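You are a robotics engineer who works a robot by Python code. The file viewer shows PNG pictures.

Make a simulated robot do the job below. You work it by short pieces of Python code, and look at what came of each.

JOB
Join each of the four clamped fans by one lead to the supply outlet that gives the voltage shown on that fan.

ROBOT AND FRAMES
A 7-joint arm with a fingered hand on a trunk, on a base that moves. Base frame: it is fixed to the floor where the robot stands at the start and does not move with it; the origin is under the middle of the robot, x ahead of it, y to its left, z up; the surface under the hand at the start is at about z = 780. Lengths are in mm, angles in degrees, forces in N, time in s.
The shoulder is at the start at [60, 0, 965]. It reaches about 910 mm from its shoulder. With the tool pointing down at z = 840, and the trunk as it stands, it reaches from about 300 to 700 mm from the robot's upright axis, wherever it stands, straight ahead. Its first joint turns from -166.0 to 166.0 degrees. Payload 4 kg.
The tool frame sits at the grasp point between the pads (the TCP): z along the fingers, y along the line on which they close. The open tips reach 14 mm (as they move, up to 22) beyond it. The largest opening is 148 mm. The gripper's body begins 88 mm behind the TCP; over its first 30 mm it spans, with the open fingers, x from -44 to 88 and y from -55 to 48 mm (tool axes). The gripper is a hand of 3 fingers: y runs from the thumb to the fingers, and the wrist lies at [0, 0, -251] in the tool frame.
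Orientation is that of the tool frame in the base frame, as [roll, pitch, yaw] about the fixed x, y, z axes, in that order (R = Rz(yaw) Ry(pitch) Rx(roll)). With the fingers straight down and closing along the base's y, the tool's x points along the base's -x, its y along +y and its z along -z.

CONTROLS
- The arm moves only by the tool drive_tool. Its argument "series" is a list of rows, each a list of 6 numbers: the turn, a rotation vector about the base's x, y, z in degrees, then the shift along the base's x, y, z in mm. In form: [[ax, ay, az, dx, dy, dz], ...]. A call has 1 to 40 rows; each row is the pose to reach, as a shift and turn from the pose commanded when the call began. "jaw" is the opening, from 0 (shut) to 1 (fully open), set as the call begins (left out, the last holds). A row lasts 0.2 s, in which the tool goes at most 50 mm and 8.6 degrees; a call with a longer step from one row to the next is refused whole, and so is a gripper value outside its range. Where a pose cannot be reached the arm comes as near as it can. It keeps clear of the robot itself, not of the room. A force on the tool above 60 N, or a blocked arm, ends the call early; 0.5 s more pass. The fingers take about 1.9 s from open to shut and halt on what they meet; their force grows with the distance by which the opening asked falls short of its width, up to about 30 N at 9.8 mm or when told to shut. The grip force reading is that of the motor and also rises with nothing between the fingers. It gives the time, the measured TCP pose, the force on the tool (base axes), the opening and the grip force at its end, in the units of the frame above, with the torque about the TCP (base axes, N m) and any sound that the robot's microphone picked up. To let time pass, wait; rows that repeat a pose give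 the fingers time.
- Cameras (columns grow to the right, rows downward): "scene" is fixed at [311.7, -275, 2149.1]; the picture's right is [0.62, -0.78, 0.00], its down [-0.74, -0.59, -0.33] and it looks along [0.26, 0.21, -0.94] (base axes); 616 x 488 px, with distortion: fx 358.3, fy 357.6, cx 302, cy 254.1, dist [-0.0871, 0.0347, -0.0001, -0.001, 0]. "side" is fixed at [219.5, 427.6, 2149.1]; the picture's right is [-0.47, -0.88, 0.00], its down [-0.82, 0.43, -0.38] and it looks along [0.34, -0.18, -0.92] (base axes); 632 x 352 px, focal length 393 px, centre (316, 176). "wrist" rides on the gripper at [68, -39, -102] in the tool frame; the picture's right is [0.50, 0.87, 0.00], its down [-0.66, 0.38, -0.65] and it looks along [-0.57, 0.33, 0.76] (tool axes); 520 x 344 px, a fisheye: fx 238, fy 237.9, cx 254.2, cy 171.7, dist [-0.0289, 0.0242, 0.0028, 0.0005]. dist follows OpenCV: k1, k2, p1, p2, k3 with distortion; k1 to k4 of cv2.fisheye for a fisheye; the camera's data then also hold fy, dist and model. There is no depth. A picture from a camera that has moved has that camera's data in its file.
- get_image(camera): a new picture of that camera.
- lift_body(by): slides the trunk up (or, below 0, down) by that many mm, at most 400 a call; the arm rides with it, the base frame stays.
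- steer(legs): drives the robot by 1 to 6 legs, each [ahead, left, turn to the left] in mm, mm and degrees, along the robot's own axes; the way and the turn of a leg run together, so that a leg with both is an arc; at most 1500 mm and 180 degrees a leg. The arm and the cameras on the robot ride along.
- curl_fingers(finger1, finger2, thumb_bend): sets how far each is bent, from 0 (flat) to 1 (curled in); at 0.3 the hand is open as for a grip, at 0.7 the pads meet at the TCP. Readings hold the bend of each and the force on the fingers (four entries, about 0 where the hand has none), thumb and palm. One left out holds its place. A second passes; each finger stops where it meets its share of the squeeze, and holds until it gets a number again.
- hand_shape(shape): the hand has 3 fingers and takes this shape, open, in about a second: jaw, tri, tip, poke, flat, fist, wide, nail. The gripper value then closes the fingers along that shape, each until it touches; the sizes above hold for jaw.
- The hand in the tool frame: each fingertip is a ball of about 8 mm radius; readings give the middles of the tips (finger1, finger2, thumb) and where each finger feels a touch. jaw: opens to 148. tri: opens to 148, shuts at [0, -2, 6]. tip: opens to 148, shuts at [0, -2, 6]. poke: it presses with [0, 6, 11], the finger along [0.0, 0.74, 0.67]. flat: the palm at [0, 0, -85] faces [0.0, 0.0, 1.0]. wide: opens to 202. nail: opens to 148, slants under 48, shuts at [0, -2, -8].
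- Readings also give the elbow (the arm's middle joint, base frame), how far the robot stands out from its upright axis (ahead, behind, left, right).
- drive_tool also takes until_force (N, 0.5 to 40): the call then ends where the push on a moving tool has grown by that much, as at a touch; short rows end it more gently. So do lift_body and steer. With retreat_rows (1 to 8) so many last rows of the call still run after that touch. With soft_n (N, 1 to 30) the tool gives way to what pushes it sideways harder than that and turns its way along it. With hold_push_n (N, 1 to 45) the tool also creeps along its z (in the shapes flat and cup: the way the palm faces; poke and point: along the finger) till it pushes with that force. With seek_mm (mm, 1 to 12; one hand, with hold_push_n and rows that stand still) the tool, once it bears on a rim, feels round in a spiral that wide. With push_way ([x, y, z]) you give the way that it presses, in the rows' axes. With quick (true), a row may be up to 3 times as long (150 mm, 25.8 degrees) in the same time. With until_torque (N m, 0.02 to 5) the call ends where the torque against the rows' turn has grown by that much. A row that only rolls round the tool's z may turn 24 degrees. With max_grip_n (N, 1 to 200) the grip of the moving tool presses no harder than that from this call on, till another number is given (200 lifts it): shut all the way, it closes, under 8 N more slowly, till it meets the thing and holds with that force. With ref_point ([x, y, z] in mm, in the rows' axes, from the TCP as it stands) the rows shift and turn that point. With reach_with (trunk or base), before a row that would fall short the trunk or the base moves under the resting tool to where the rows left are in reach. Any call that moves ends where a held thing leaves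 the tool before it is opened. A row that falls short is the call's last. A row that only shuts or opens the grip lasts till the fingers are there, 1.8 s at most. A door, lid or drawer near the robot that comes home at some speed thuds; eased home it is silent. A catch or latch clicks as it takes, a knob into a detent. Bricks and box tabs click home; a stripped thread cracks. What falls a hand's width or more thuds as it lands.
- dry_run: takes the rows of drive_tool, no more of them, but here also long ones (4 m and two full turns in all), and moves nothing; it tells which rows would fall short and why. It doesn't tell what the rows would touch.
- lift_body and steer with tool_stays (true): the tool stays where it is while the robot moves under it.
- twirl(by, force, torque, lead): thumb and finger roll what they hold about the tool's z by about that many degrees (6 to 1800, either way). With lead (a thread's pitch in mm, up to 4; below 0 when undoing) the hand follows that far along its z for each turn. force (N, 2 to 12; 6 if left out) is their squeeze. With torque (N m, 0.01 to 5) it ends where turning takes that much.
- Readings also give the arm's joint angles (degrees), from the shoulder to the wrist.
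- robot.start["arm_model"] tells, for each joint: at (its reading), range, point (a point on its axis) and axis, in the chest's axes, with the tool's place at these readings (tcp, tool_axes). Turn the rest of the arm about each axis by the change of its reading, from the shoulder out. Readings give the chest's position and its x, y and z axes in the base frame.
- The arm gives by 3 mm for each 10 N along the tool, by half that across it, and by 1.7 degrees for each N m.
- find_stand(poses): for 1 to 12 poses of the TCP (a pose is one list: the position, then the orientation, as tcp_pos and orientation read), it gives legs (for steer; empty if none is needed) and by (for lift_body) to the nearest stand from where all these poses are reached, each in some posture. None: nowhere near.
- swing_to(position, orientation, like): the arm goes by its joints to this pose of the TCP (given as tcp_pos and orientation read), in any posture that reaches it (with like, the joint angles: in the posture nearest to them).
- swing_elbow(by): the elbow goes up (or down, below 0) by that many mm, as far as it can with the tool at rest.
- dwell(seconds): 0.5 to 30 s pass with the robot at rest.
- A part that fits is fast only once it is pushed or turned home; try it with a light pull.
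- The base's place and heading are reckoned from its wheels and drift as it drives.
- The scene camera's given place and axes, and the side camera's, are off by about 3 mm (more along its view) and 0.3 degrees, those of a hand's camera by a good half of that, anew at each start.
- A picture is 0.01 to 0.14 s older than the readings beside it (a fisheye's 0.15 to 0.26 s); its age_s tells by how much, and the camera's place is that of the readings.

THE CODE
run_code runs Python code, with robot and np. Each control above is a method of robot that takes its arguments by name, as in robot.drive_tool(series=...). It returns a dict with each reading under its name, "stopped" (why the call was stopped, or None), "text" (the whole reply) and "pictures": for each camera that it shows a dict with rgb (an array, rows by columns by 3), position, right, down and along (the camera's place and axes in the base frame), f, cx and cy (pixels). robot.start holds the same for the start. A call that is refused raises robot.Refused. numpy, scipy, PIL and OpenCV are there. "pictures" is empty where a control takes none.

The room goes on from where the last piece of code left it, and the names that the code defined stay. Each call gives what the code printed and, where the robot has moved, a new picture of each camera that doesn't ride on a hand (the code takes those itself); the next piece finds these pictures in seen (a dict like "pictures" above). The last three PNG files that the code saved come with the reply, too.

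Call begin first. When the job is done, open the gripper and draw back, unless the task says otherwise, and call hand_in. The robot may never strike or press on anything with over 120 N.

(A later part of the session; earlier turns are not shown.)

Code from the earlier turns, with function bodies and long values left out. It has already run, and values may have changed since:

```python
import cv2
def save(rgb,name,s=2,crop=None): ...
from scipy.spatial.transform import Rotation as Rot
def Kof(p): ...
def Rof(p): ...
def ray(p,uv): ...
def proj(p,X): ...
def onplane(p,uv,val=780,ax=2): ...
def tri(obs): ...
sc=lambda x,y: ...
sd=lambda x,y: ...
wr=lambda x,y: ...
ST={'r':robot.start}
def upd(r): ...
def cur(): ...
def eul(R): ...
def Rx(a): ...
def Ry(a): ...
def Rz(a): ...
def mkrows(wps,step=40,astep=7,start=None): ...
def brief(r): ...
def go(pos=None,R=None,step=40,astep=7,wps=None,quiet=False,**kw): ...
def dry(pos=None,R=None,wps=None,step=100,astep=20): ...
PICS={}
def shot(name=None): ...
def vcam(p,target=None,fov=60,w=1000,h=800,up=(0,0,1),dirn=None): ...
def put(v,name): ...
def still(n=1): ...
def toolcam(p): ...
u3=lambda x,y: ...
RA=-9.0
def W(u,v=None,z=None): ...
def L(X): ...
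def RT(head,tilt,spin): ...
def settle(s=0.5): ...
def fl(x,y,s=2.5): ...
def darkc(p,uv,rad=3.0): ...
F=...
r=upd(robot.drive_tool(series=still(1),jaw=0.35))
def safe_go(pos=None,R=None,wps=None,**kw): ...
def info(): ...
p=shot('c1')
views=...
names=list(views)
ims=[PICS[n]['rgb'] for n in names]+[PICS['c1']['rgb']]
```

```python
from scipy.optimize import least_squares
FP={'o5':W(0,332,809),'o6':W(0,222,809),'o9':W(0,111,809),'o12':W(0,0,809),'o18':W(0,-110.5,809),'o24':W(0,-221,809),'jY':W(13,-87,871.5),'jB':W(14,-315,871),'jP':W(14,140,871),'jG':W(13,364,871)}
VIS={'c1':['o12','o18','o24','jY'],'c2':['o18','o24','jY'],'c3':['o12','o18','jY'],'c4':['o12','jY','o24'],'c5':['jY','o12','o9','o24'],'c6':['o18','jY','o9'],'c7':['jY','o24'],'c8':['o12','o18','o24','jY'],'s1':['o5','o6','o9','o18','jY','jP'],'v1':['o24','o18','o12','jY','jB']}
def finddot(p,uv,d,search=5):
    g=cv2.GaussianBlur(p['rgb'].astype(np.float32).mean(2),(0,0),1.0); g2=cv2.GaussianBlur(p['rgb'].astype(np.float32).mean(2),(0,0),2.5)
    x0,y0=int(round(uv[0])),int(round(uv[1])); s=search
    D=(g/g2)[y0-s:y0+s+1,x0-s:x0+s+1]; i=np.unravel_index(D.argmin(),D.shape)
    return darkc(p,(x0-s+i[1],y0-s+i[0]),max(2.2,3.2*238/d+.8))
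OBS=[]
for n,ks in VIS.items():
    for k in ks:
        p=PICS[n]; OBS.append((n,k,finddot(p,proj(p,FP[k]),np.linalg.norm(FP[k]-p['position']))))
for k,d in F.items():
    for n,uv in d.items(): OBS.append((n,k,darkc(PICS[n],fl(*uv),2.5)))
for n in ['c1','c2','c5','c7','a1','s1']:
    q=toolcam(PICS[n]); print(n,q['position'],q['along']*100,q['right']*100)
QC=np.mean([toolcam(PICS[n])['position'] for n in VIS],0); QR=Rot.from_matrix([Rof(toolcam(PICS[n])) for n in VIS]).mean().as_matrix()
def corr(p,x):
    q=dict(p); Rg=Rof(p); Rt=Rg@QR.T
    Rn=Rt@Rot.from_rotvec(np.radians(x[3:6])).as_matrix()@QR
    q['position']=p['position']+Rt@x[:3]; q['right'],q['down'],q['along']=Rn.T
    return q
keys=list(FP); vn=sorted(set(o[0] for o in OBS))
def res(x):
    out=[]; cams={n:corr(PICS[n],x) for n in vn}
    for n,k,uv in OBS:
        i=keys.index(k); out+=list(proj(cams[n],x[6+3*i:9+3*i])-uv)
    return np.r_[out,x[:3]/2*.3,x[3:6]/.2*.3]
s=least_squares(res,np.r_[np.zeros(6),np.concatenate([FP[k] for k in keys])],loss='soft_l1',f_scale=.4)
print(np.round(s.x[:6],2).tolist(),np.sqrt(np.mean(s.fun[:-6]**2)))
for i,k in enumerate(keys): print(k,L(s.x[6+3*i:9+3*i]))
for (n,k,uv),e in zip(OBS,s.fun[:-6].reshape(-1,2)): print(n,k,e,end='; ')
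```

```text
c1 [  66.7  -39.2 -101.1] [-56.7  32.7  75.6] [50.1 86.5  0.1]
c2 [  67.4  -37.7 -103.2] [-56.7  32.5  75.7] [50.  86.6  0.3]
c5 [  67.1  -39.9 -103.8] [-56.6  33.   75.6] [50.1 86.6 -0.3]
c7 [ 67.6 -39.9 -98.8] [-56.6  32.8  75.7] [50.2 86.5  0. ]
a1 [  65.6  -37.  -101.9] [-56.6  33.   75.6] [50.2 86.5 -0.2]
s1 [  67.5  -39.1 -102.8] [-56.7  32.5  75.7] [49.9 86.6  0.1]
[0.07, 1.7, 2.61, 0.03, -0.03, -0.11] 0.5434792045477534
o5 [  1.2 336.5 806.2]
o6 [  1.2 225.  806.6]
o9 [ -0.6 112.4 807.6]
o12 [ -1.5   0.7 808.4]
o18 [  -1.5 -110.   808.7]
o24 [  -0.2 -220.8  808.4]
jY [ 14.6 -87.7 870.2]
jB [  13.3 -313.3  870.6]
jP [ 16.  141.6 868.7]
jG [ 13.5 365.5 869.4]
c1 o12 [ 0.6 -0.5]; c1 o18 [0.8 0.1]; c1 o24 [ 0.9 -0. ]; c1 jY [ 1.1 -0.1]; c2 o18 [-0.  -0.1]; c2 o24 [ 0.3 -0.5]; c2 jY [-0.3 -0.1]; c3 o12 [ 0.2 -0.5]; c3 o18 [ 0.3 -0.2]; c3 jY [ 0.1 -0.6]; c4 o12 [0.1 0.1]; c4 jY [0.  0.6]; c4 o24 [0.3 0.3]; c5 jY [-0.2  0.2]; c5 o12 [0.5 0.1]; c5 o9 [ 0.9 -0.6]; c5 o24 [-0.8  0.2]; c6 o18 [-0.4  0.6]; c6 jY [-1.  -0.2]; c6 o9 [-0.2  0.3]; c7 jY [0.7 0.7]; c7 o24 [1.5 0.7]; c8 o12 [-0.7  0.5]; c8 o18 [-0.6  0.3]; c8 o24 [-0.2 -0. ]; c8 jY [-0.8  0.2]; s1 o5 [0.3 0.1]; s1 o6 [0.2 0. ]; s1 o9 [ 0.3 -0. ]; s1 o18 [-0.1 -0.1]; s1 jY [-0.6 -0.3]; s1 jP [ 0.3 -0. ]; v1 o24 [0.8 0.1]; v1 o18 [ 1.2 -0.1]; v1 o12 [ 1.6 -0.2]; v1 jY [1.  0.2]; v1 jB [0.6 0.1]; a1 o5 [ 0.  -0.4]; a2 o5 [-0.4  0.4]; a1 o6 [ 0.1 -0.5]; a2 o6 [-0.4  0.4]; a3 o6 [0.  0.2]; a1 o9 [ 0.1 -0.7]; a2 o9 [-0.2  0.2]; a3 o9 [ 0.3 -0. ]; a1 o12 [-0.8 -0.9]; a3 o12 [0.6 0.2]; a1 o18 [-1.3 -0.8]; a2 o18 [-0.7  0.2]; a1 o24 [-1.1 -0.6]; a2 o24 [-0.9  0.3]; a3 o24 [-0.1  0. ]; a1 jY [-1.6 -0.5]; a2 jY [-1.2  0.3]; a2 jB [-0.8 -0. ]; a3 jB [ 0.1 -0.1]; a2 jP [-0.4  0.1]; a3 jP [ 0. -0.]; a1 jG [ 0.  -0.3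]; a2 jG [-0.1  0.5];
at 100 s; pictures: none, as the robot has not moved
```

```python
XC=s.x[:6].copy()
def corr2(p,x,wt):
    q=dict(p); Rg=Rof(p)@QR.T
    Rt=Rot.from_matrix([Rg,p['Rt']]).mean([1-wt+1e-9,wt+1e-9]).as_matrix()
    pos=(1-wt)*p['position']+wt*(p['tcp']+p['Rt']@QC)
    Rn=Rt@Rot.from_rotvec(np.radians(x[3:6])).as_matrix()@QR
    q['position']=pos+Rt@x[:3]; q['right'],q['down'],q['along']=Rn.T
    return q
for wt in [0,0.5,1]:
    def res(x):
        out=[]; cams={n:corr2(PICS[n],x,wt) for n in vn}
        for n,k,uv in OBS:
            if n=='v1': continue
            i=keys.index(k); out+=list(proj(cams[n],x[6+3*i:9+3*i])-uv)
        return np.r_[out,x[:3]/2*.3,x[3:6]/.2*.3]
    s=least_squares(res,np.r_[np.zeros(6),np.concatenate([FP[k] for k in keys])],loss='soft_l1',f_scale=.4)
    print(wt,np.round(s.x[:6],2).tolist(),np.sqrt(np.mean(s.fun[:-6]**2)))
print(QC)
for i in range(4):
    r=settle(); p=shot(); print(r['tcp_pos'],r['orientation'],p['position'],r['joint angles'],r['chest position'])
print(robot.get_image(camera='wrist')['text'])
```

```text
0 [0.02, 1.97, 2.83, 0.11, -0.02, -0.03] 0.5037576919650406
0.5 [-0.36, 1.74, 2.49, -0.0, 0.01, -0.09] 0.2678763753421533
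1 [-0.41, 1.71, 2.14, -0.08, -0.04, -0.11] 0.45152149302992933
[  67.4  -39.  -102. ]
[604.3, -115.5, 899.2] [132.9, -51.9, 45.0] [539.6 -38.4 978.9] [-48.4, 52.6, -78.3, 132.5, 146.1, 56.4, -53.0] [-1.3, 0.7, 964.2]
[604.3, -115.5, 899.2] [132.9, -51.9, 45.0] [539.6 -38.4 978.9] [-48.4, 52.6, -78.3, 132.5, 146.1, 56.4, -53.0] [-1.3, 0.7, 964.2]
[604.3, -115.6, 899.2] [132.9, -51.9, 45.0] [539.6 -38.4 978.9] [-48.4, 52.6, -78.3, 132.5, 146.1, 56.4, -53.0] [-1.3, 0.7, 964.2]
[604.3, -115.5, 899.2] [132.9, -51.9, 45.0] [539.6 -38.4 978.9] [-48.4, 52.6, -78.3, 132.5, 146.1, 56.4, -53.0] [-1.3, 0.7, 964.2]
taken
at 102 s; pictures: scene, side
```

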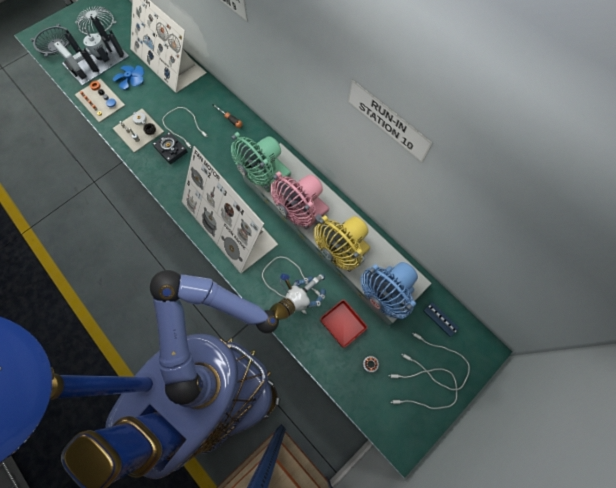

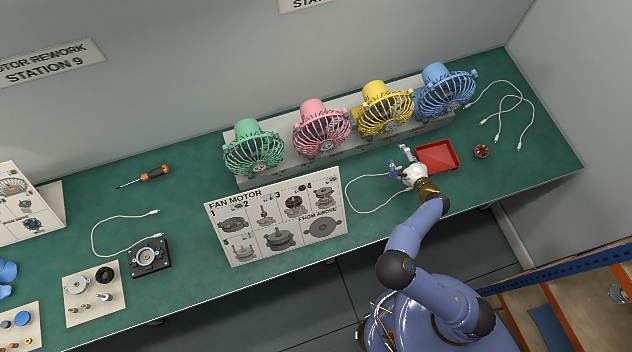

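```python
XC=np.array([-0.36,1.74,2.49,0,0.01,-0.09])
TC={'position':QC+XC[:3],'f':238.0,'cx':254.2,'cy':171.7,'fy':237.9,'dist':PICS['c1']['dist'],'model':'fisheye'}
TC['right'],TC['down'],TC['along']=(Rot.from_rotvec(np.radians(XC[3:])).as_matrix()@QR).T
def fixcam(p):
    q=corr2(p,XC,0.5); q['Rt']=Rof(q)@Rof(TC).T; q['tcp']=q['position']-q['Rt']@TC['position']; return q
for n in list(PICS): PICS[n]=fixcam(PICS[n])
def shot(name=None,n=1):
    p=robot.get_image(camera='wrist')['pictures']['wrist']
    if n>1:
        p['rgb']=np.round(np.mean([p['rgb']]+[robot.get_image(camera='wrist')['pictures']['wrist']['rgb'] for i in range(n-1)],0)).astype(np.uint8)
    p['tcp'],p['Rt']=cur(); p['tips']=np.array(ST['r']['fingertips']); p=fixcam(p)
    if name: PICS[name]=p
    return p
def ortho(p,c,half=(60,60),z=786,s=8,grid=10):
    # top view in rail frame: up=+u, left=+v
    hu,hv=half; us=c[0]+hu-(np.arange(int(2*hu*s))+.5)/s; vs=c[1]+hv-(np.arange(int(2*hv*s))+.5)/s
    V,U=np.meshgrid(vs,us); X=W(np.stack([U,V,np.full_like(U,z)],-1).reshape(-1,3))
    uv=proj(p,X).reshape(len(us),len(vs),2).astype(np.float32)
    im=cv2.remap(p['rgb'],uv[...,0],uv[...,1],cv2.INTER_CUBIC)
    if grid:
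        o=im.copy()
        for u in np.arange(np.ceil((c[0]-hu)/grid)*grid,c[0]+hu,grid):
            y=int((c[0]+hu-u)*s); cv2.line(o,(0,y),(im.shape[1],y),(255,255,0),1); cv2.putText(im,'%d'%u,(2,y-2),0,.45,(255,255,0),1);cv2.putText(o,'%d'%u,(2,y-2),0,.45,(255,255,0),1)
        for v in np.arange(np.ceil((c[1]-hv)/grid)*grid,c[1]+hv,grid):
            x=int((c[1]+hv-v)*s); cv2.line(o,(x,0),(x,im.shape[0]),(255,255,0),1); cv2.putText(im,'%d'%v,(x+2,12),0,.45,(255,255,0),1);cv2.putText(o,'%d'%v,(x+2,12),0,.45,(255,255,0),1)
        im=cv2.addWeighted(im,.7,o,.3,0)
    return im
def fine(pos,R,tol=0.7,n=2,**kw):
    for i in range(n):
        p,Rc=cur()
        if np.linalg.norm(p-pos)<tol and np.degrees(Rot.from_matrix(R@Rc.T).magnitude())<0.6: break
        go(pos,R,quiet=True,**kw)
r=upd(robot.drive_tool(series=still(1),jaw=0.6))
safe_go(wps=[(W(-160,-90,900),RT(-20,40,150)),(W(-200,-100,850),RT(-60,35,150)),(W(-200,-105,835),RT(-90,35,150))]); settle(); info()
p=shot('g1'); save(p['rgb'],'a.png',2.5); put(ortho(p,(-200,-100),(40,50),s=10),'b.png')
```

```text
t 106.8 pos [513.2, -120.8, 836.4] ori [160.6, -29.5, -63.8] F [0.1, -0.3, -0.6] w 88.8 gf 0.2 stop: None
L tcp [-199.1 -107.2  836.3] elbow [-471.3  213.  1022.4] wrist [-198.6   36.5 1042.2] q [-51.7, 79.9, -93.1, 99.2, 51.2, 70.3, 115.7] base [2.1, -0.3, 0.1]
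at 107 s; pictures: scene, side, a.png, b.png
```

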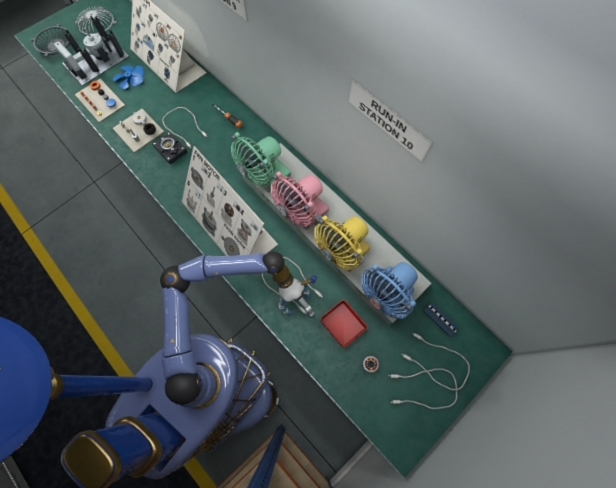

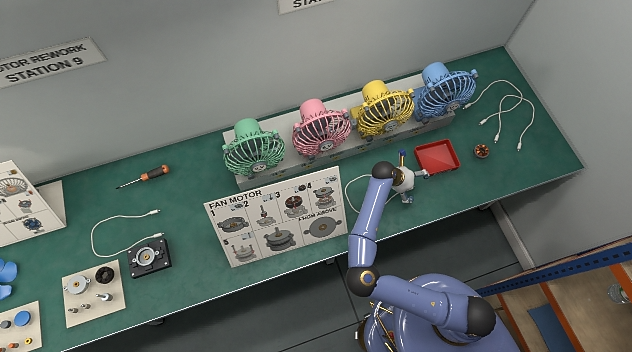

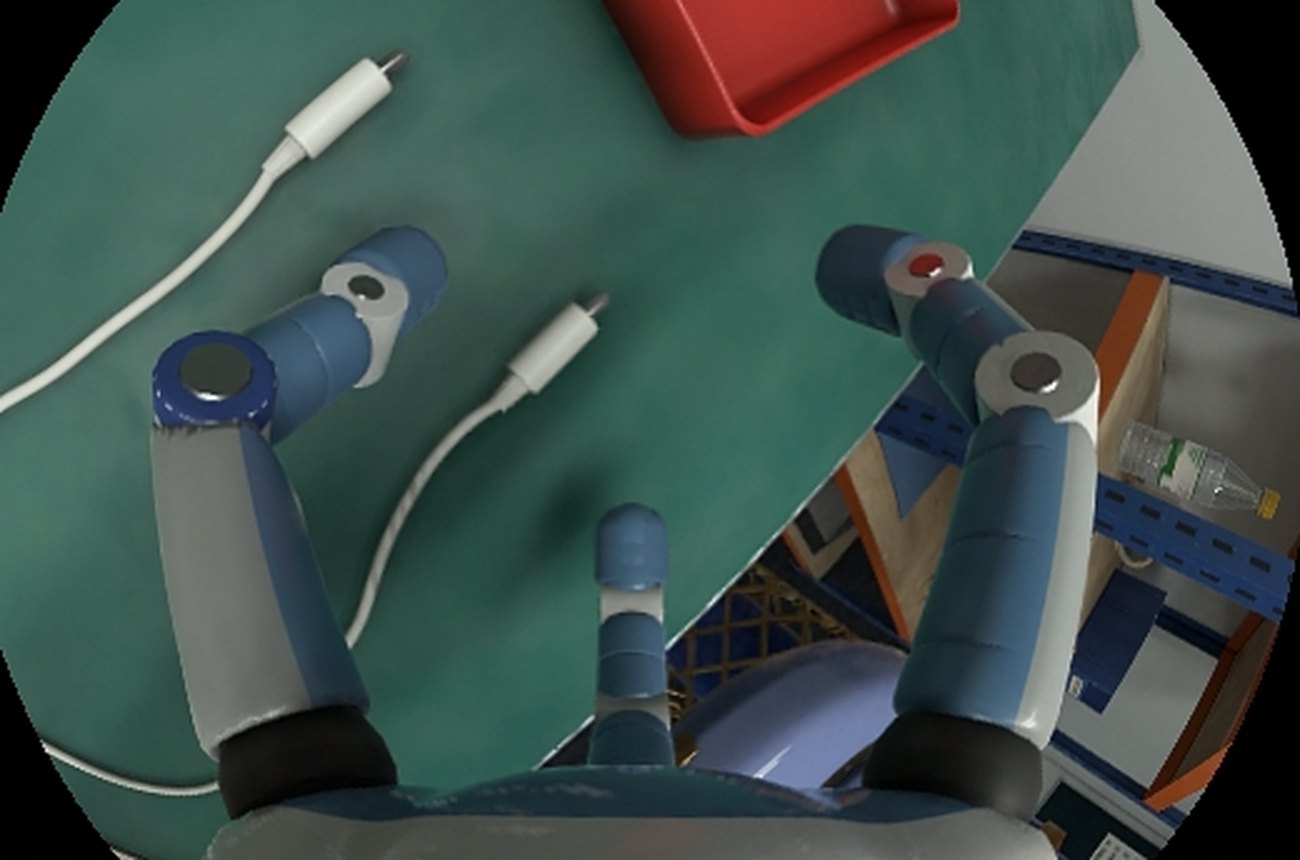

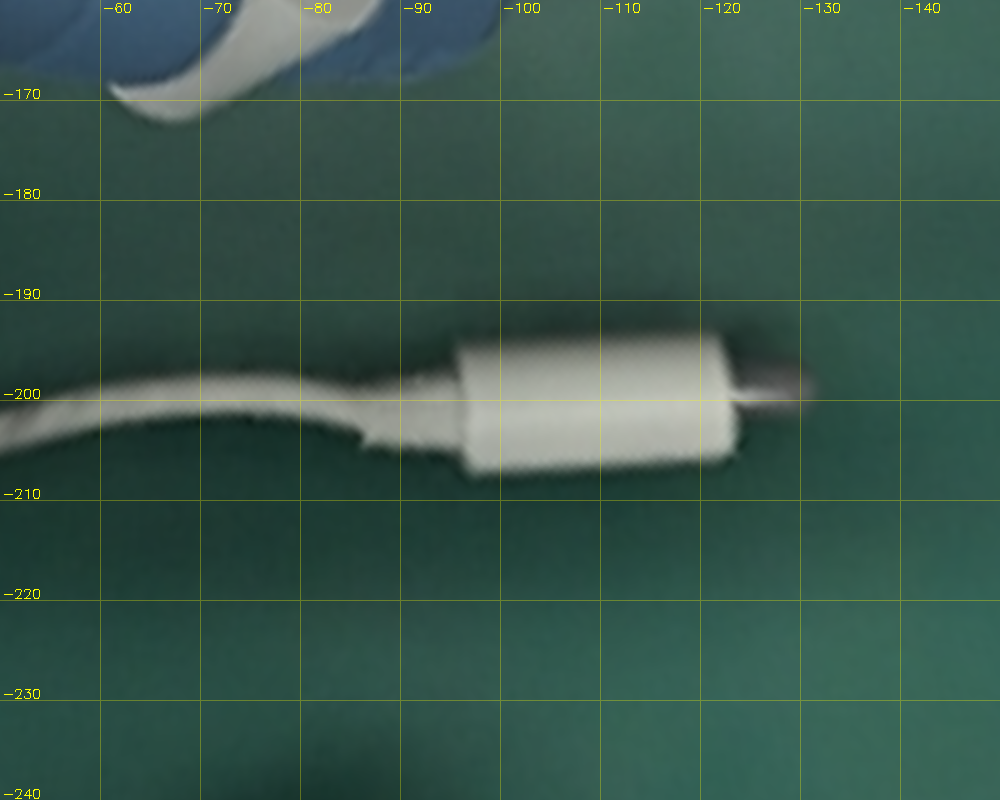

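```python
r=upd(robot.swing_elbow(by=180)); info()
E3=np.array([np.cos(np.radians(30)),0.5,0]); PP=-7.8*E3+np.array([0,0,6.])
def tcp_for(P,R,pp=None): return np.array(P)-R@(PP if pp is None else pp)
def tipsL(): 
    p,R=cur(); return L(p+np.array(ST['r']['fingertips'])@R.T)
r=upd(robot.curl_fingers(finger1=0.55,finger2=0.63,thumb_bend=0.63)); r=settle(); print(r['fingertips'])
R=RT(-86.8,40,150); P=W(-200.5,-104.6,808)
safe_go(tcp_for(P,R),R); fine(tcp_for(P,R),R); settle(); info(); print(tipsL())
p=shot('g2'); save(p['rgb'],'a.png',2.5); put(ortho(p,(-200,-100),(40,50),s=10),'b.png')
```

```text
L tcp [-198.6 -106.9  836.3] elbow [-476.6   87.1 1203.5] wrist [-198.4   37.  1041.9] q [-34.8, 40.5, -44.7, 99.1, -9.3, 54.0, 161.5] base [2.1, -0.3, 0.1]
[[30.9, 17.7, 6.0], [-18.7, 10.4, 6.2], [0.5, -21.1, 6.4]]
t 111.0 pos [511.9, -121.2, 817.3] ori [157.4, -33.6, -59.2] F [-0.6, -0.3, 0.2] w 35.2 gf 0.1 stop: None
L tcp [-200.4 -105.1  817.7] elbow [-477.8  125.7 1177.2] wrist [-210.2   56.9 1009.1] q [-41.9, 46.8, -51.3, 101.9, -7.1, 49.1, 161.0] base [2.1, -0.3, 0.1]
[[-198.8 -136.1  836.2]
 [-218.9 -101.7  805.7]
 [-182.  -100.6  806.4]]
at 113 s; pictures: scene, side, a.png, b.png
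```

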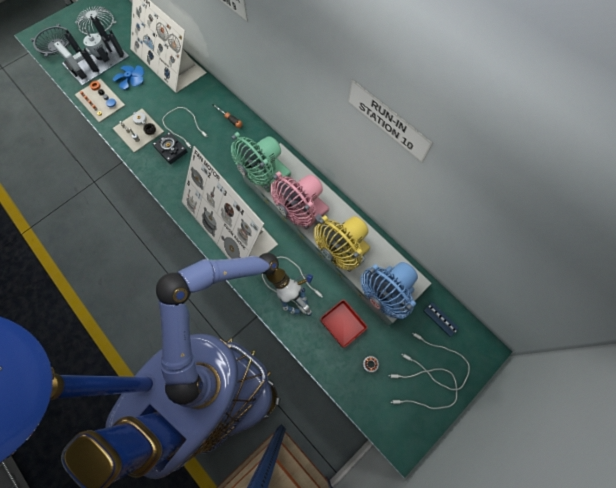

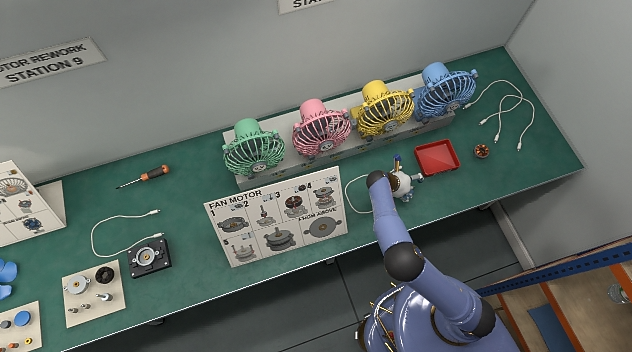

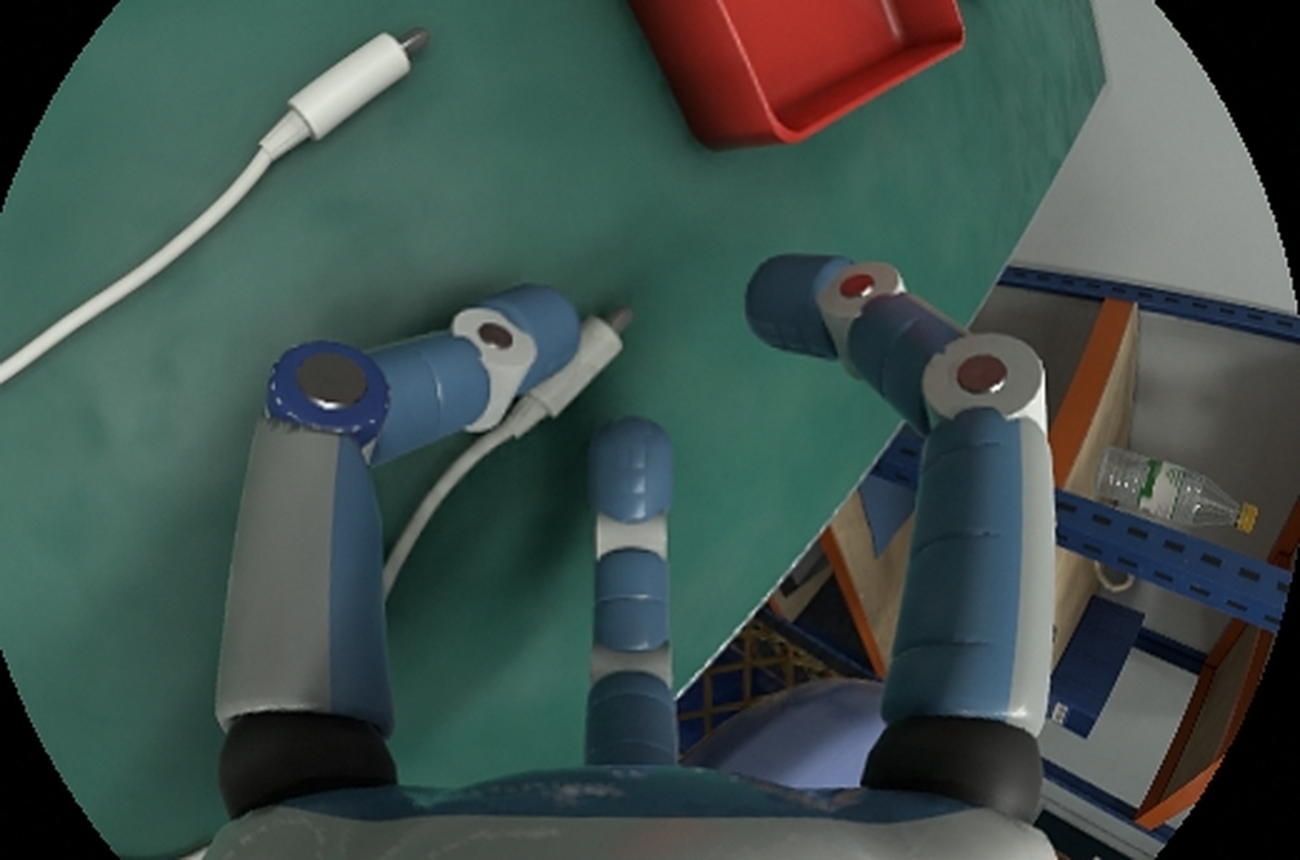

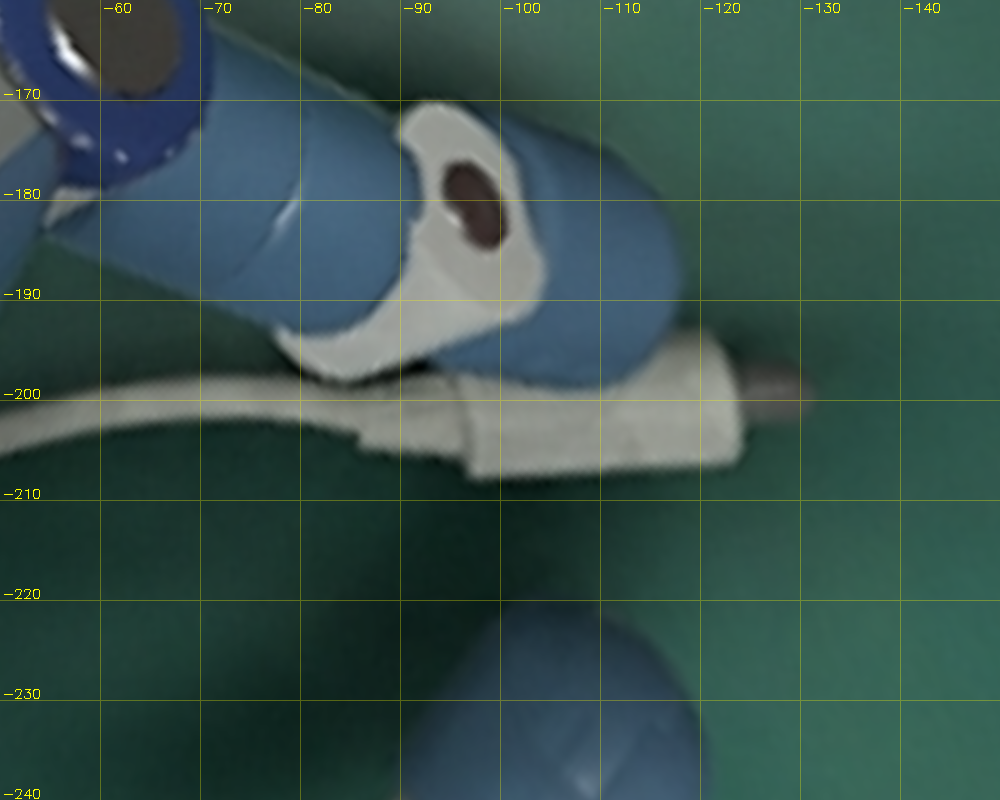

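```python
def rel(d,step=40,**kw):
    p,R=cur(); d=Rz(RA)@np.array(d,float); n=max(1,int(np.ceil(np.linalg.norm(d)/step)))
    quiet=kw.pop('quiet',False)
    r=upd(robot.drive_tool(series=[[0,0,0]+[float(x) for x in d*i/n] for i in range(1,n+1)],**kw))
    if not quiet: brief(r)
    return r
rel([0,0,-12],step=4); print(tipsL())
r=rel([0,0,-12],step=1,until_force=3); print(r['text']); print(tipsL())
p=shot('g3'); save(p['rgb'],'a.png',2.5)
```

```text
t 113.8 pos [512.7, -118.4, 805.3] ori [157.5, -34.3, -59.2] F [-0.7, 0.3, 0.5] w 35.2 gf 0.1 stop: None
[[-198.4 -135.9  823.7]
 [-218.4 -101.4  793.3]
 [-181.6 -100.3  794. ]]
t 115.7 pos [512.6, -117.0, 800.4] ori [157.6, -34.3, -59.2] F [-0.4, 0.6, 2.2] w 34.7 gf 1.2 stop: stopped in row 7: the force on the tool changed by as much as was asked; the commanded pose now lies on the row's line, as far along as the tool got
time_s: 115.7
tcp_pos: [512.6, -117.0, 800.4]
orientation: [157.6, -34.3, -59.2]
wrist_force: [-0.4, 0.6, 2.2]
wrist_torque: [0.05, -0.04, 0.02]
grip_width: 34.7
grip_force: 1.2
shape: fingers
bend: [0.55, 0.63, 0.64]
finger forces: [0.0, 0.0, 0.0, 0.0, 2.2, 0.0]
fingertips: [[30.9, 17.7, 6.0], [-17.7, 9.4, 6.8], [0.3, -20.0, 6.2]]
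touch: [-, -, [-4.7, -21.4, 14.4]]
joint angles: [-44.9, 52.3, -56.4, 102.3, 1.7, 47.1, 155.3]
elbow: [277.3, 175.2, 1156.7]
joints allow a turn about the tool's z of: [60.0, -360.0]
trunk travel left (down, up): [-400.0, 190.0]
robot x, y, heading: [2.1, -0.3, 0.1]
stands out: [611.0, 285.0, 310.0, 261.0]
chest position: [-0.2, 0.3, 963.3]
chest axes: [[1.0, 0.0, 0.0], [0.0, 1.0, -0.0002], [0.0, 0.0002, 1.0]]
stopped in row 7: the force on the tool changed by as much as was asked; the commanded pose now lies on the row's line, as far along as the tool got
[[-198.7 -134.5  818.8]
 [-217.3 -100.7  788.2]
 [-182.9  -99.2  789.5]]
at 116 s; pictures: scene, side, a.png
```

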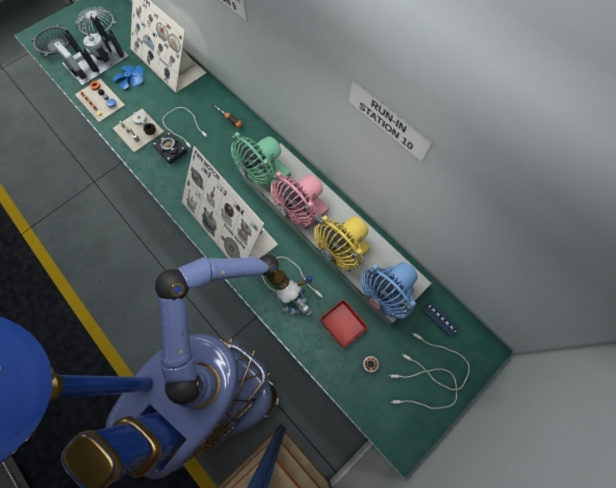

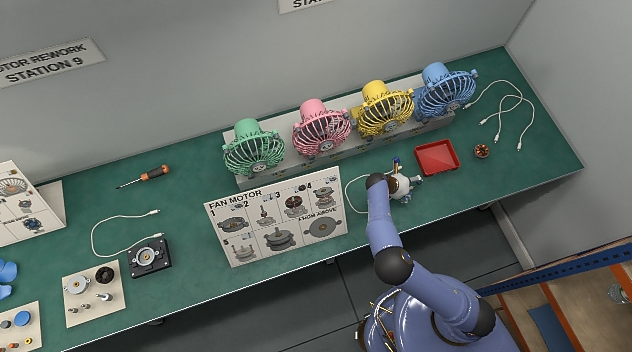

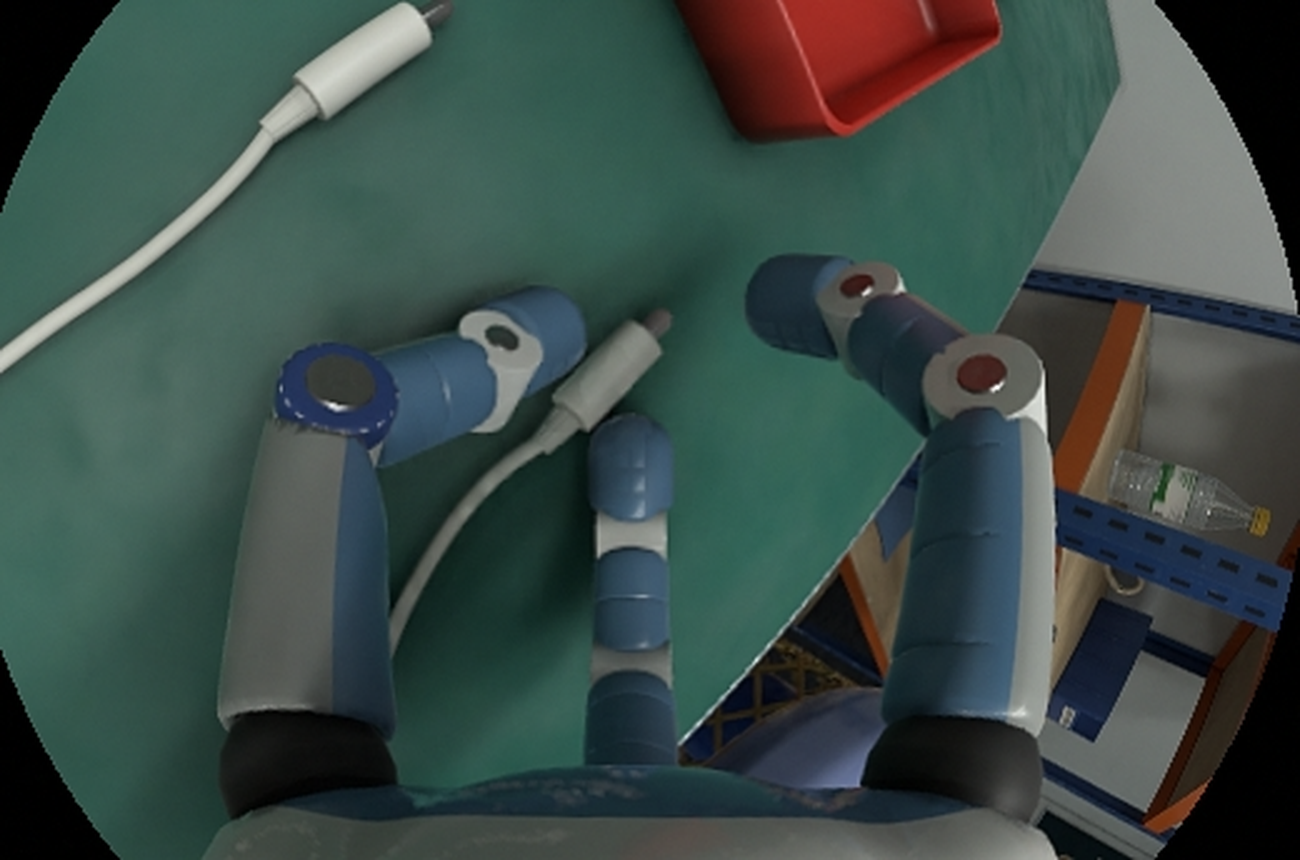

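```python
def hand():
    r=ST['r']; print('tips',r['fingertips'],'bend',r['bend'],'ff',r['finger forces'],'gf',r['grip_force'],'F',r['wrist_force'],'touch',r.get('touch'))
def zoom(p,name,s=6,box=(190,80,330,200)):
    save(p['rgb'],name,s,box)
r=upd(robot.curl_fingers(finger2=0.70,thumb_bend=0.70)); hand(); r=settle(); hand(); print(tipsL())
p=shot('g4'); zoom(p,'a.png')
```

```text
tips [[30.9, 17.7, 6.0], [-5.8, 6.6, 7.1], [-0.1, -13.2, 9.9]] bend [0.55, 0.69, 0.7] ff [0.0, 9.1, 0.1, 0.0, 12.3, 0.0] gf 10.5 F [-0.2, 0.7, 2.2] touch [None, [-7.0, 0.5, 13.6], [-3.3, -10.9, 13.7]]
tips [[30.9, 17.7, 6.0], [-5.8, 6.6, 7.1], [-0.1, -13.2, 9.9]] bend [0.55, 0.69, 0.7] ff [0.1, 9.2, 0.0, 0.1, 12.5, 0.0] gf 10.9 F [-1.4, 0.3, 2.5] touch [None, [-7.0, 1.6, 14.1], [-2.7, -11.5, 13.9]]
[[-199.6 -136.2  819.7]
 [-209.5 -108.9  794.7]
 [-189.6 -105.9  789.5]]
at 117 s; pictures: scene, side, a.png
```

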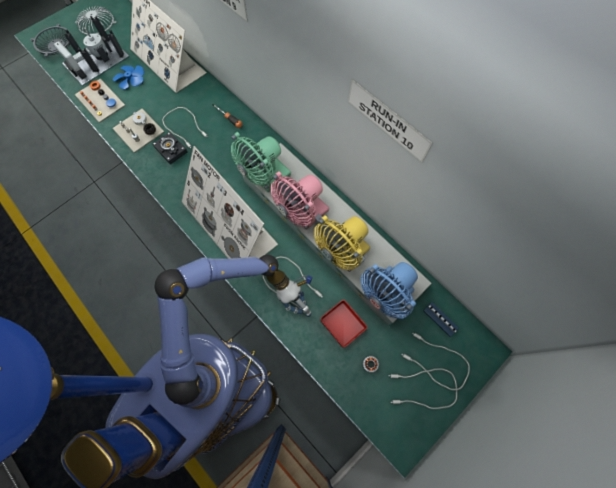

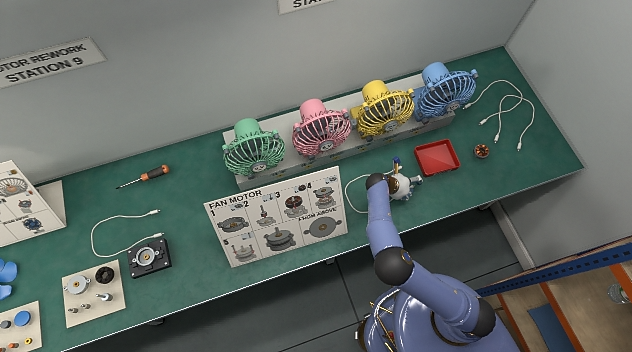

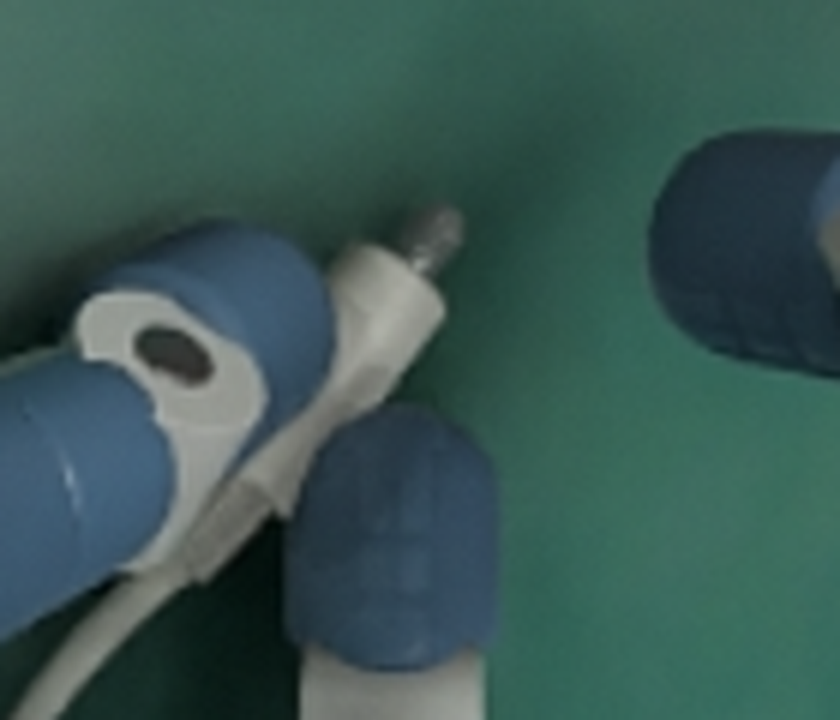

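```python
rel([0,0,20],step=4); r=settle(); hand(); print(tipsL())
p=shot('g5'); zoom(p,'a.png')
```

```text
t 118.4 pos [513.5, -116.8, 808.8] ori [157.5, -34.2, -59.1] F [0.0, 0.5, -0.6] w 26.6 gf 0.1 stop: stopped in row 4: the held thing left the tool; the commanded pose is now the measured one
tips [[30.9, 17.7, 6.0], [-6.1, 4.1, 6.0], [-0.2, -9.0, 9.3]] bend [0.55, 0.7, 0.7] ff [0.1, 0.1, 0.1, 0.0, 0.1, 0.1] gf 0.0 F [0.2, 1.2, 1.0] touch None
[[-197.8 -134.1  827.2]
 [-205.9 -104.8  802.1]
 [-191.5 -105.1  798.7]]
at 119 s; pictures: scene, side, a.png
```

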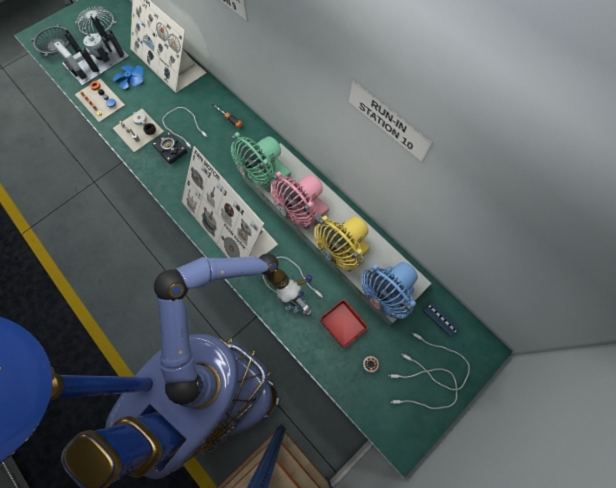

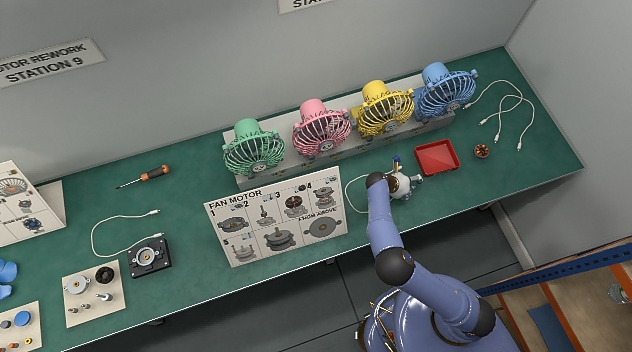

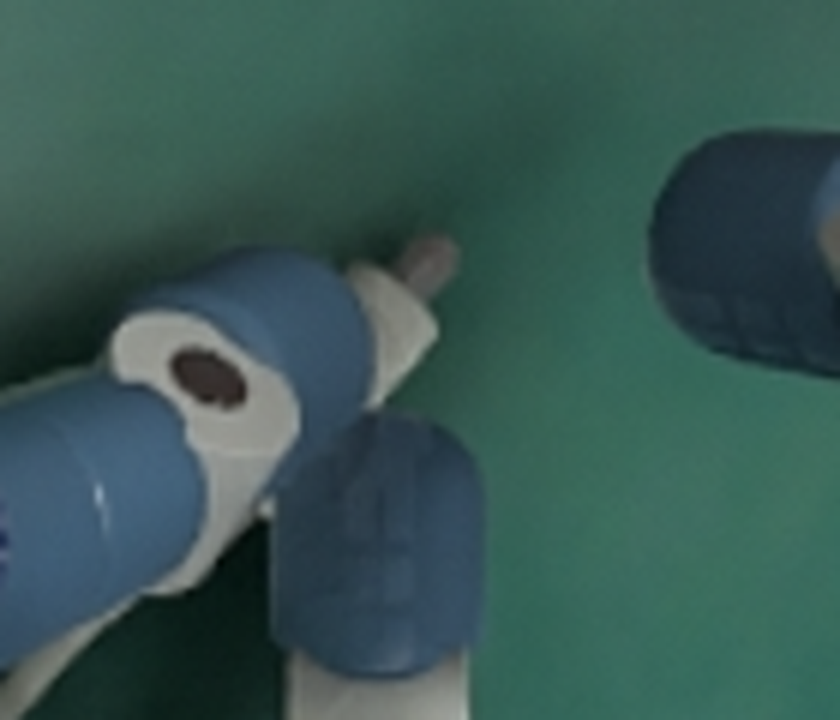

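```python
rel([0,0,6],step=4)
r=upd(robot.curl_fingers(finger2=0.62,thumb_bend=0.62)); r=settle(); hand(); print(tipsL())
p=shot('g6'); put(ortho(p,(-200,-100),(40,50),s=10),'a.png')
```

```text
t 119.7 pos [514.3, -118.8, 815.3] ori [157.5, -34.1, -59.1] F [0.3, -0.3, -0.3] w 26.2 gf 0.1 stop: None
tips [[30.9, 17.7, 6.0], [-19.7, 10.5, 5.9], [-0.3, -23.3, 6.4]] bend [0.55, 0.62, 0.62] ff [0.1, 0.1, 0.0, 0.1, 0.0, 0.0] gf 0.0 F [0.1, 0.8, -0.3] touch None
[[-196.8 -136.1  833.6]
 [-217.5 -100.8  802.9]
 [-178.6  -99.   802.8]]
at 121 s; pictures: scene, side, a.png
```

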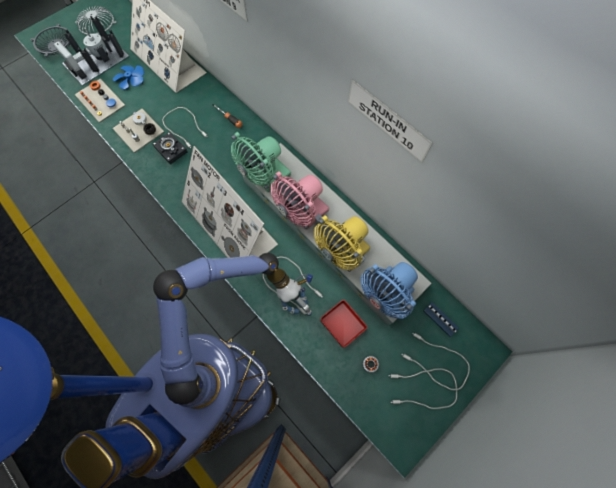

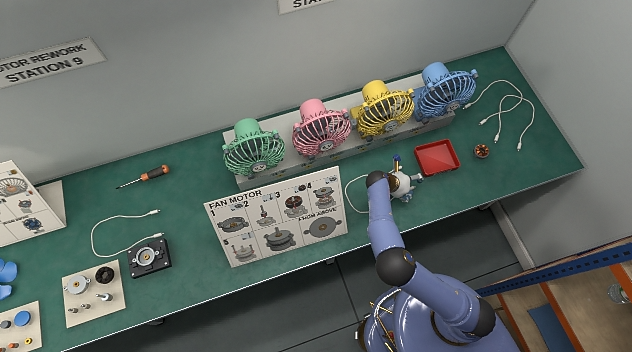

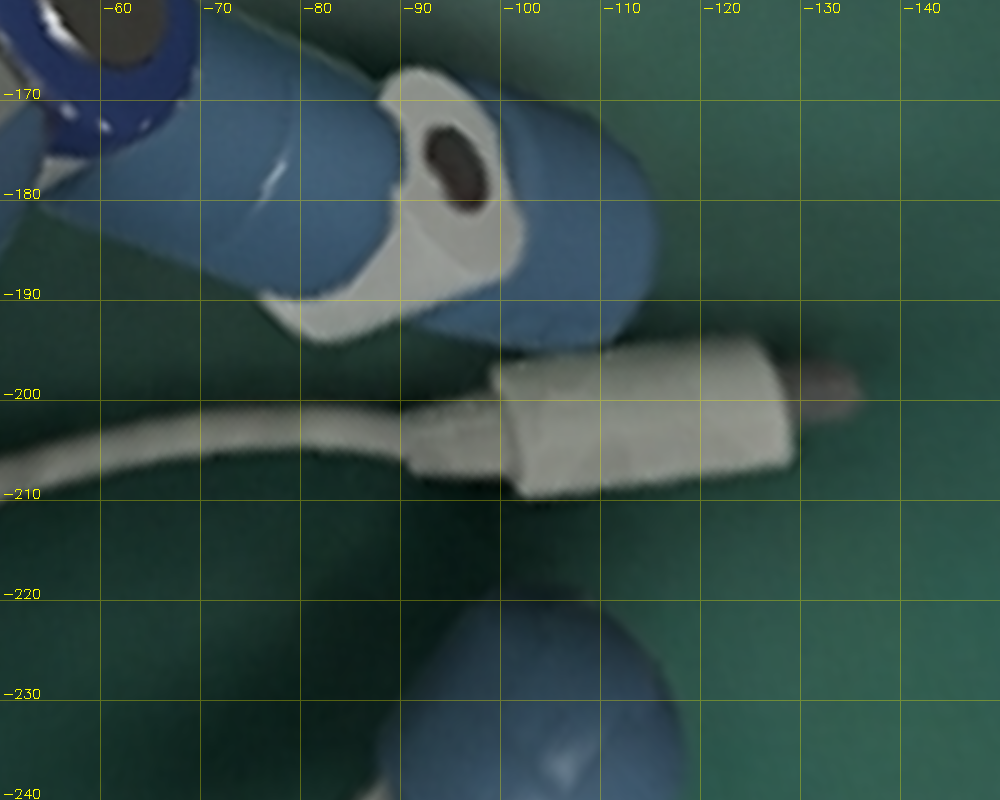

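```python
R=RT(-85,40,150); P=W(-201.9,-111.3,797)
go(tcp_for(P,R),R,step=10); fine(tcp_for(P,R),R); print(tipsL())
r=rel([0,0,-12],step=1,until_force=3); hand(); print(tipsL())
def press(n=5,rows=3): return upd(robot.drive_tool(series=still(rows),hold_push_n=n,push_way=[0,0,-1]))
for b in [0.645,0.66,0.675,0.69]:
    r=upd(robot.curl_fingers(finger2=b,thumb_bend=b)); print(b); hand()
    r=press(5); hand(); print(tipsL()[1:].ravel(),r['stopped'],r['shape'])
p=shot('g7'); zoom(p,'a.png')
```

```text
t 122.0 pos [509.2, -124.6, 805.3] ori [157.2, -33.9, -57.2] F [-0.5, -0.3, 0.4] w 36.3 gf 0.0 stop: None
[[-197.6 -145.2  826.1]
 [-220.1 -110.8  795.7]
 [-181.3 -107.3  795.2]]
t 125.5 pos [509.3, -128.8, 801.9] ori [157.3, -33.8, -56.6] F [-1.6, 0.4, 4.7] w 36.3 gf 1.6 stop: stopped in row 9: the force on the tool changed by as much as was asked; the commanded pose now lies on the row's line, as far along as the tool got
tips [[30.9, 17.7, 6.0], [-19.9, 11.2, 4.9], [-0.3, -23.3, 6.4]] bend [0.55, 0.62, 0.62] ff [0.0, 0.0, 0.0, 0.0, 4.3, 0.0] gf 1.6 F [-1.6, 0.4, 4.7] touch [None, None, [-5.0, -23.6, 15.2]]
[[-198.6 -146.7  820.2]
 [-221.8 -111.8  790.7]
 [-182.2 -108.8  789.4]]
0.645
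tips [[30.9, 17.7, 6.0], [-17.7, 9.6, 6.2], [0.0, -17.5, 6.2]] bend [0.55, 0.64, 0.64] ff [0.0, 0.1, 0.0, 0.0, 0.1, 0.1] gf 0.0 F [-1.1, -0.4, 0.3] touch None
tips [[30.9, 17.7, 6.0], [-15.7, 8.7, 5.3], [0.0, -17.5, 6.2]] bend [0.55, 0.64, 0.64] ff [0.0, 0.1, 0.1, 0.1, 5.8, 0.0] gf 2.9 F [0.9, -0.4, 6.4] touch [None, None, [-4.8, -20.5, 15.8]]
[-214.9 -112.8  789.8 -184.4 -110.8  789.6] None fingers
0.66
tips [[30.9, 17.7, 6.0], [-12.9, 6.2, 4.2], [0.1, -16.3, 3.8]] bend [0.55, 0.67, 0.64] ff [0.0, 0.0, 0.0, 0.0, 0.9, 0.0] gf 0.7 F [0.5, -0.5, 1.0] touch [None, None, [-5.0, -18.4, 14.0]]
tips [[30.9, 17.7, 6.0], [-13.6, 6.8, 5.0], [0.7, -18.6, 5.6]] bend [0.55, 0.67, 0.62] ff [0.1, 0.1, 0.0, 0.1, 6.3, 0.1] gf 3.2 F [3.5, 2.4, 6.3] touch [None, None, [-5.6, -19.8, 14.6]]
[-212.  -110.2  790.8 -183.  -107.6  790.3] None fingers
0.675
tips [[30.9, 17.7, 6.0], [-12.0, 4.0, 3.9], [-0.9, -16.1, 4.7]] bend [0.55, 0.69, 0.64] ff [0.1, 2.1, 0.0, 0.0, 6.1, 0.0] gf 3.7 F [-0.2, 0.2, 3.0] touch [None, [-10.0, -1.7, 6.4], [-4.6, -15.1, 11.1]]
tips [[30.9, 17.7, 6.0], [-15.1, 1.3, 2.5], [-0.6, -18.2, 4.9]] bend [0.55, 0.68, 0.63] ff [0.0, 2.1, 0.0, 0.2, 7.9, 0.0] gf 4.2 F [1.9, 1.5, 6.9] touch [None, [-12.6, -5.6, 7.4], [-5.7, -18.0, 11.9]]
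[-209.8 -106.2  789.5 -185.4 -107.6  789.5] None fingers
0.69
tips [[30.9, 17.7, 6.0], [-6.5, -0.4, 3.0], [0.0, -20.3, 3.4]] bend [0.55, 0.71, 0.62] ff [0.1, 8.8, 0.0, 0.0, 8.0, 0.1] gf 8.6 F [-3.7, -2.4, 7.4] touch [None, [-7.1, -5.3, 9.3], [-4.1, -17.4, 8.8]]
tips [[30.9, 17.7, 6.0], [-6.2, -0.4, 4.0], [0.2, -21.5, 4.4]] bend [0.55, 0.71, 0.62] ff [0.0, 8.0, 0.0, 0.0, 7.0, 0.0] gf 6.8 F [-2.1, -1.6, 6.5] touch [None, [-6.8, -5.9, 9.2], [-4.5, -17.8, 8.0]]
[-203.4 -113.6  793.2 -182.3 -108.   789.6] None fingers
at 135 s; pictures: scene, side, a.png
```

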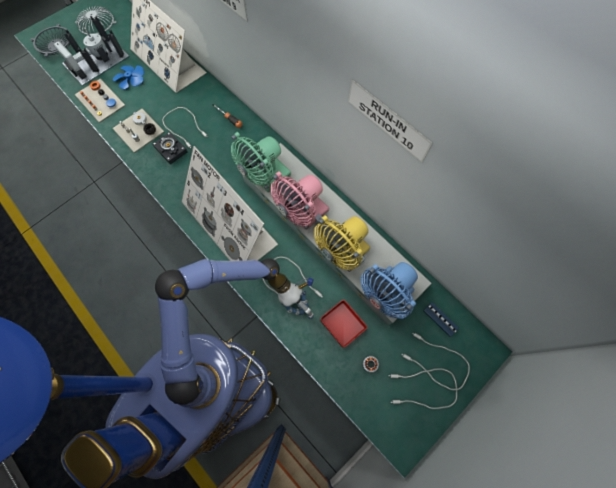

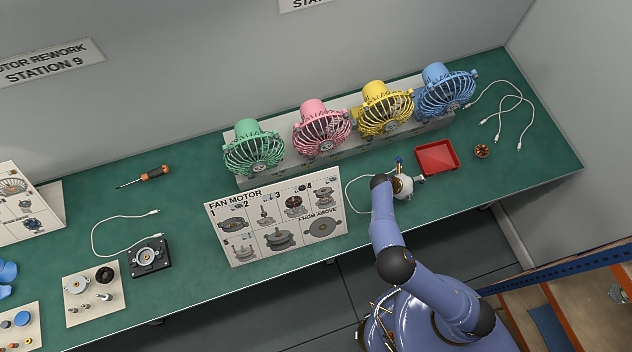

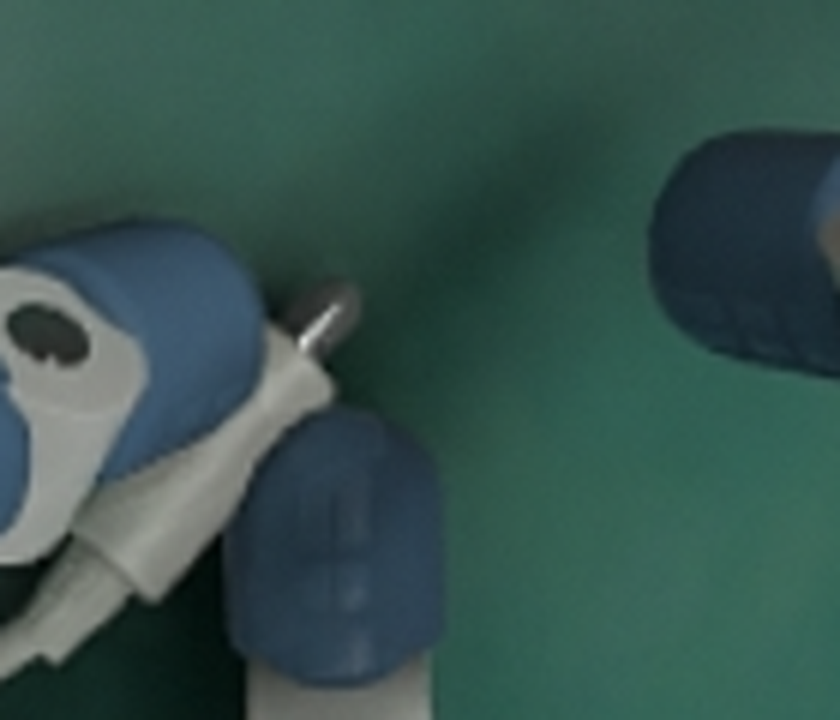

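```python
rel([0,0,6],step=2); hand(); print(tipsL()[1:].ravel())
rel([0,0,14],step=4); r=settle(); hand(); print(tipsL()[1:].ravel())
p=shot('g8'); zoom(p,'a.png')
```

```text
t 135.9 pos [510.6, -127.4, 804.1] ori [157.3, -33.8, -56.4] F [0.7, -0.7, 0.0] w 33.4 gf 0.1 stop: None
tips [[30.9, 17.7, 6.0], [-8.0, 9.5, 6.7], [0.7, -18.2, 4.3]] bend [0.55, 0.67, 0.63] ff [0.0, 0.0, 0.0, 0.0, 0.2, 0.0] gf 0.1 F [0.7, -0.7, 0.0] touch None
[-212.5 -117.9  797.6 -185.  -108.8  795.4]
t 137.2 pos [511.2, -127.8, 818.5] ori [157.3, -33.8, -56.4] F [0.7, -0.1, 0.2] w 31.5 gf 0.1 stop: None
tips [[30.9, 17.7, 6.0], [-8.9, 5.8, 5.6], [0.4, -17.4, 6.0]] bend [0.55, 0.69, 0.65] ff [0.0, 0.1, 0.0, 0.1, 0.0, 0.1] gf 0.0 F [0.1, -0.7, -0.3] touch None
[-209.3 -115.2  811.1 -184.9 -110.3  808.5]
at 138 s; pictures: scene, side, a.png
```

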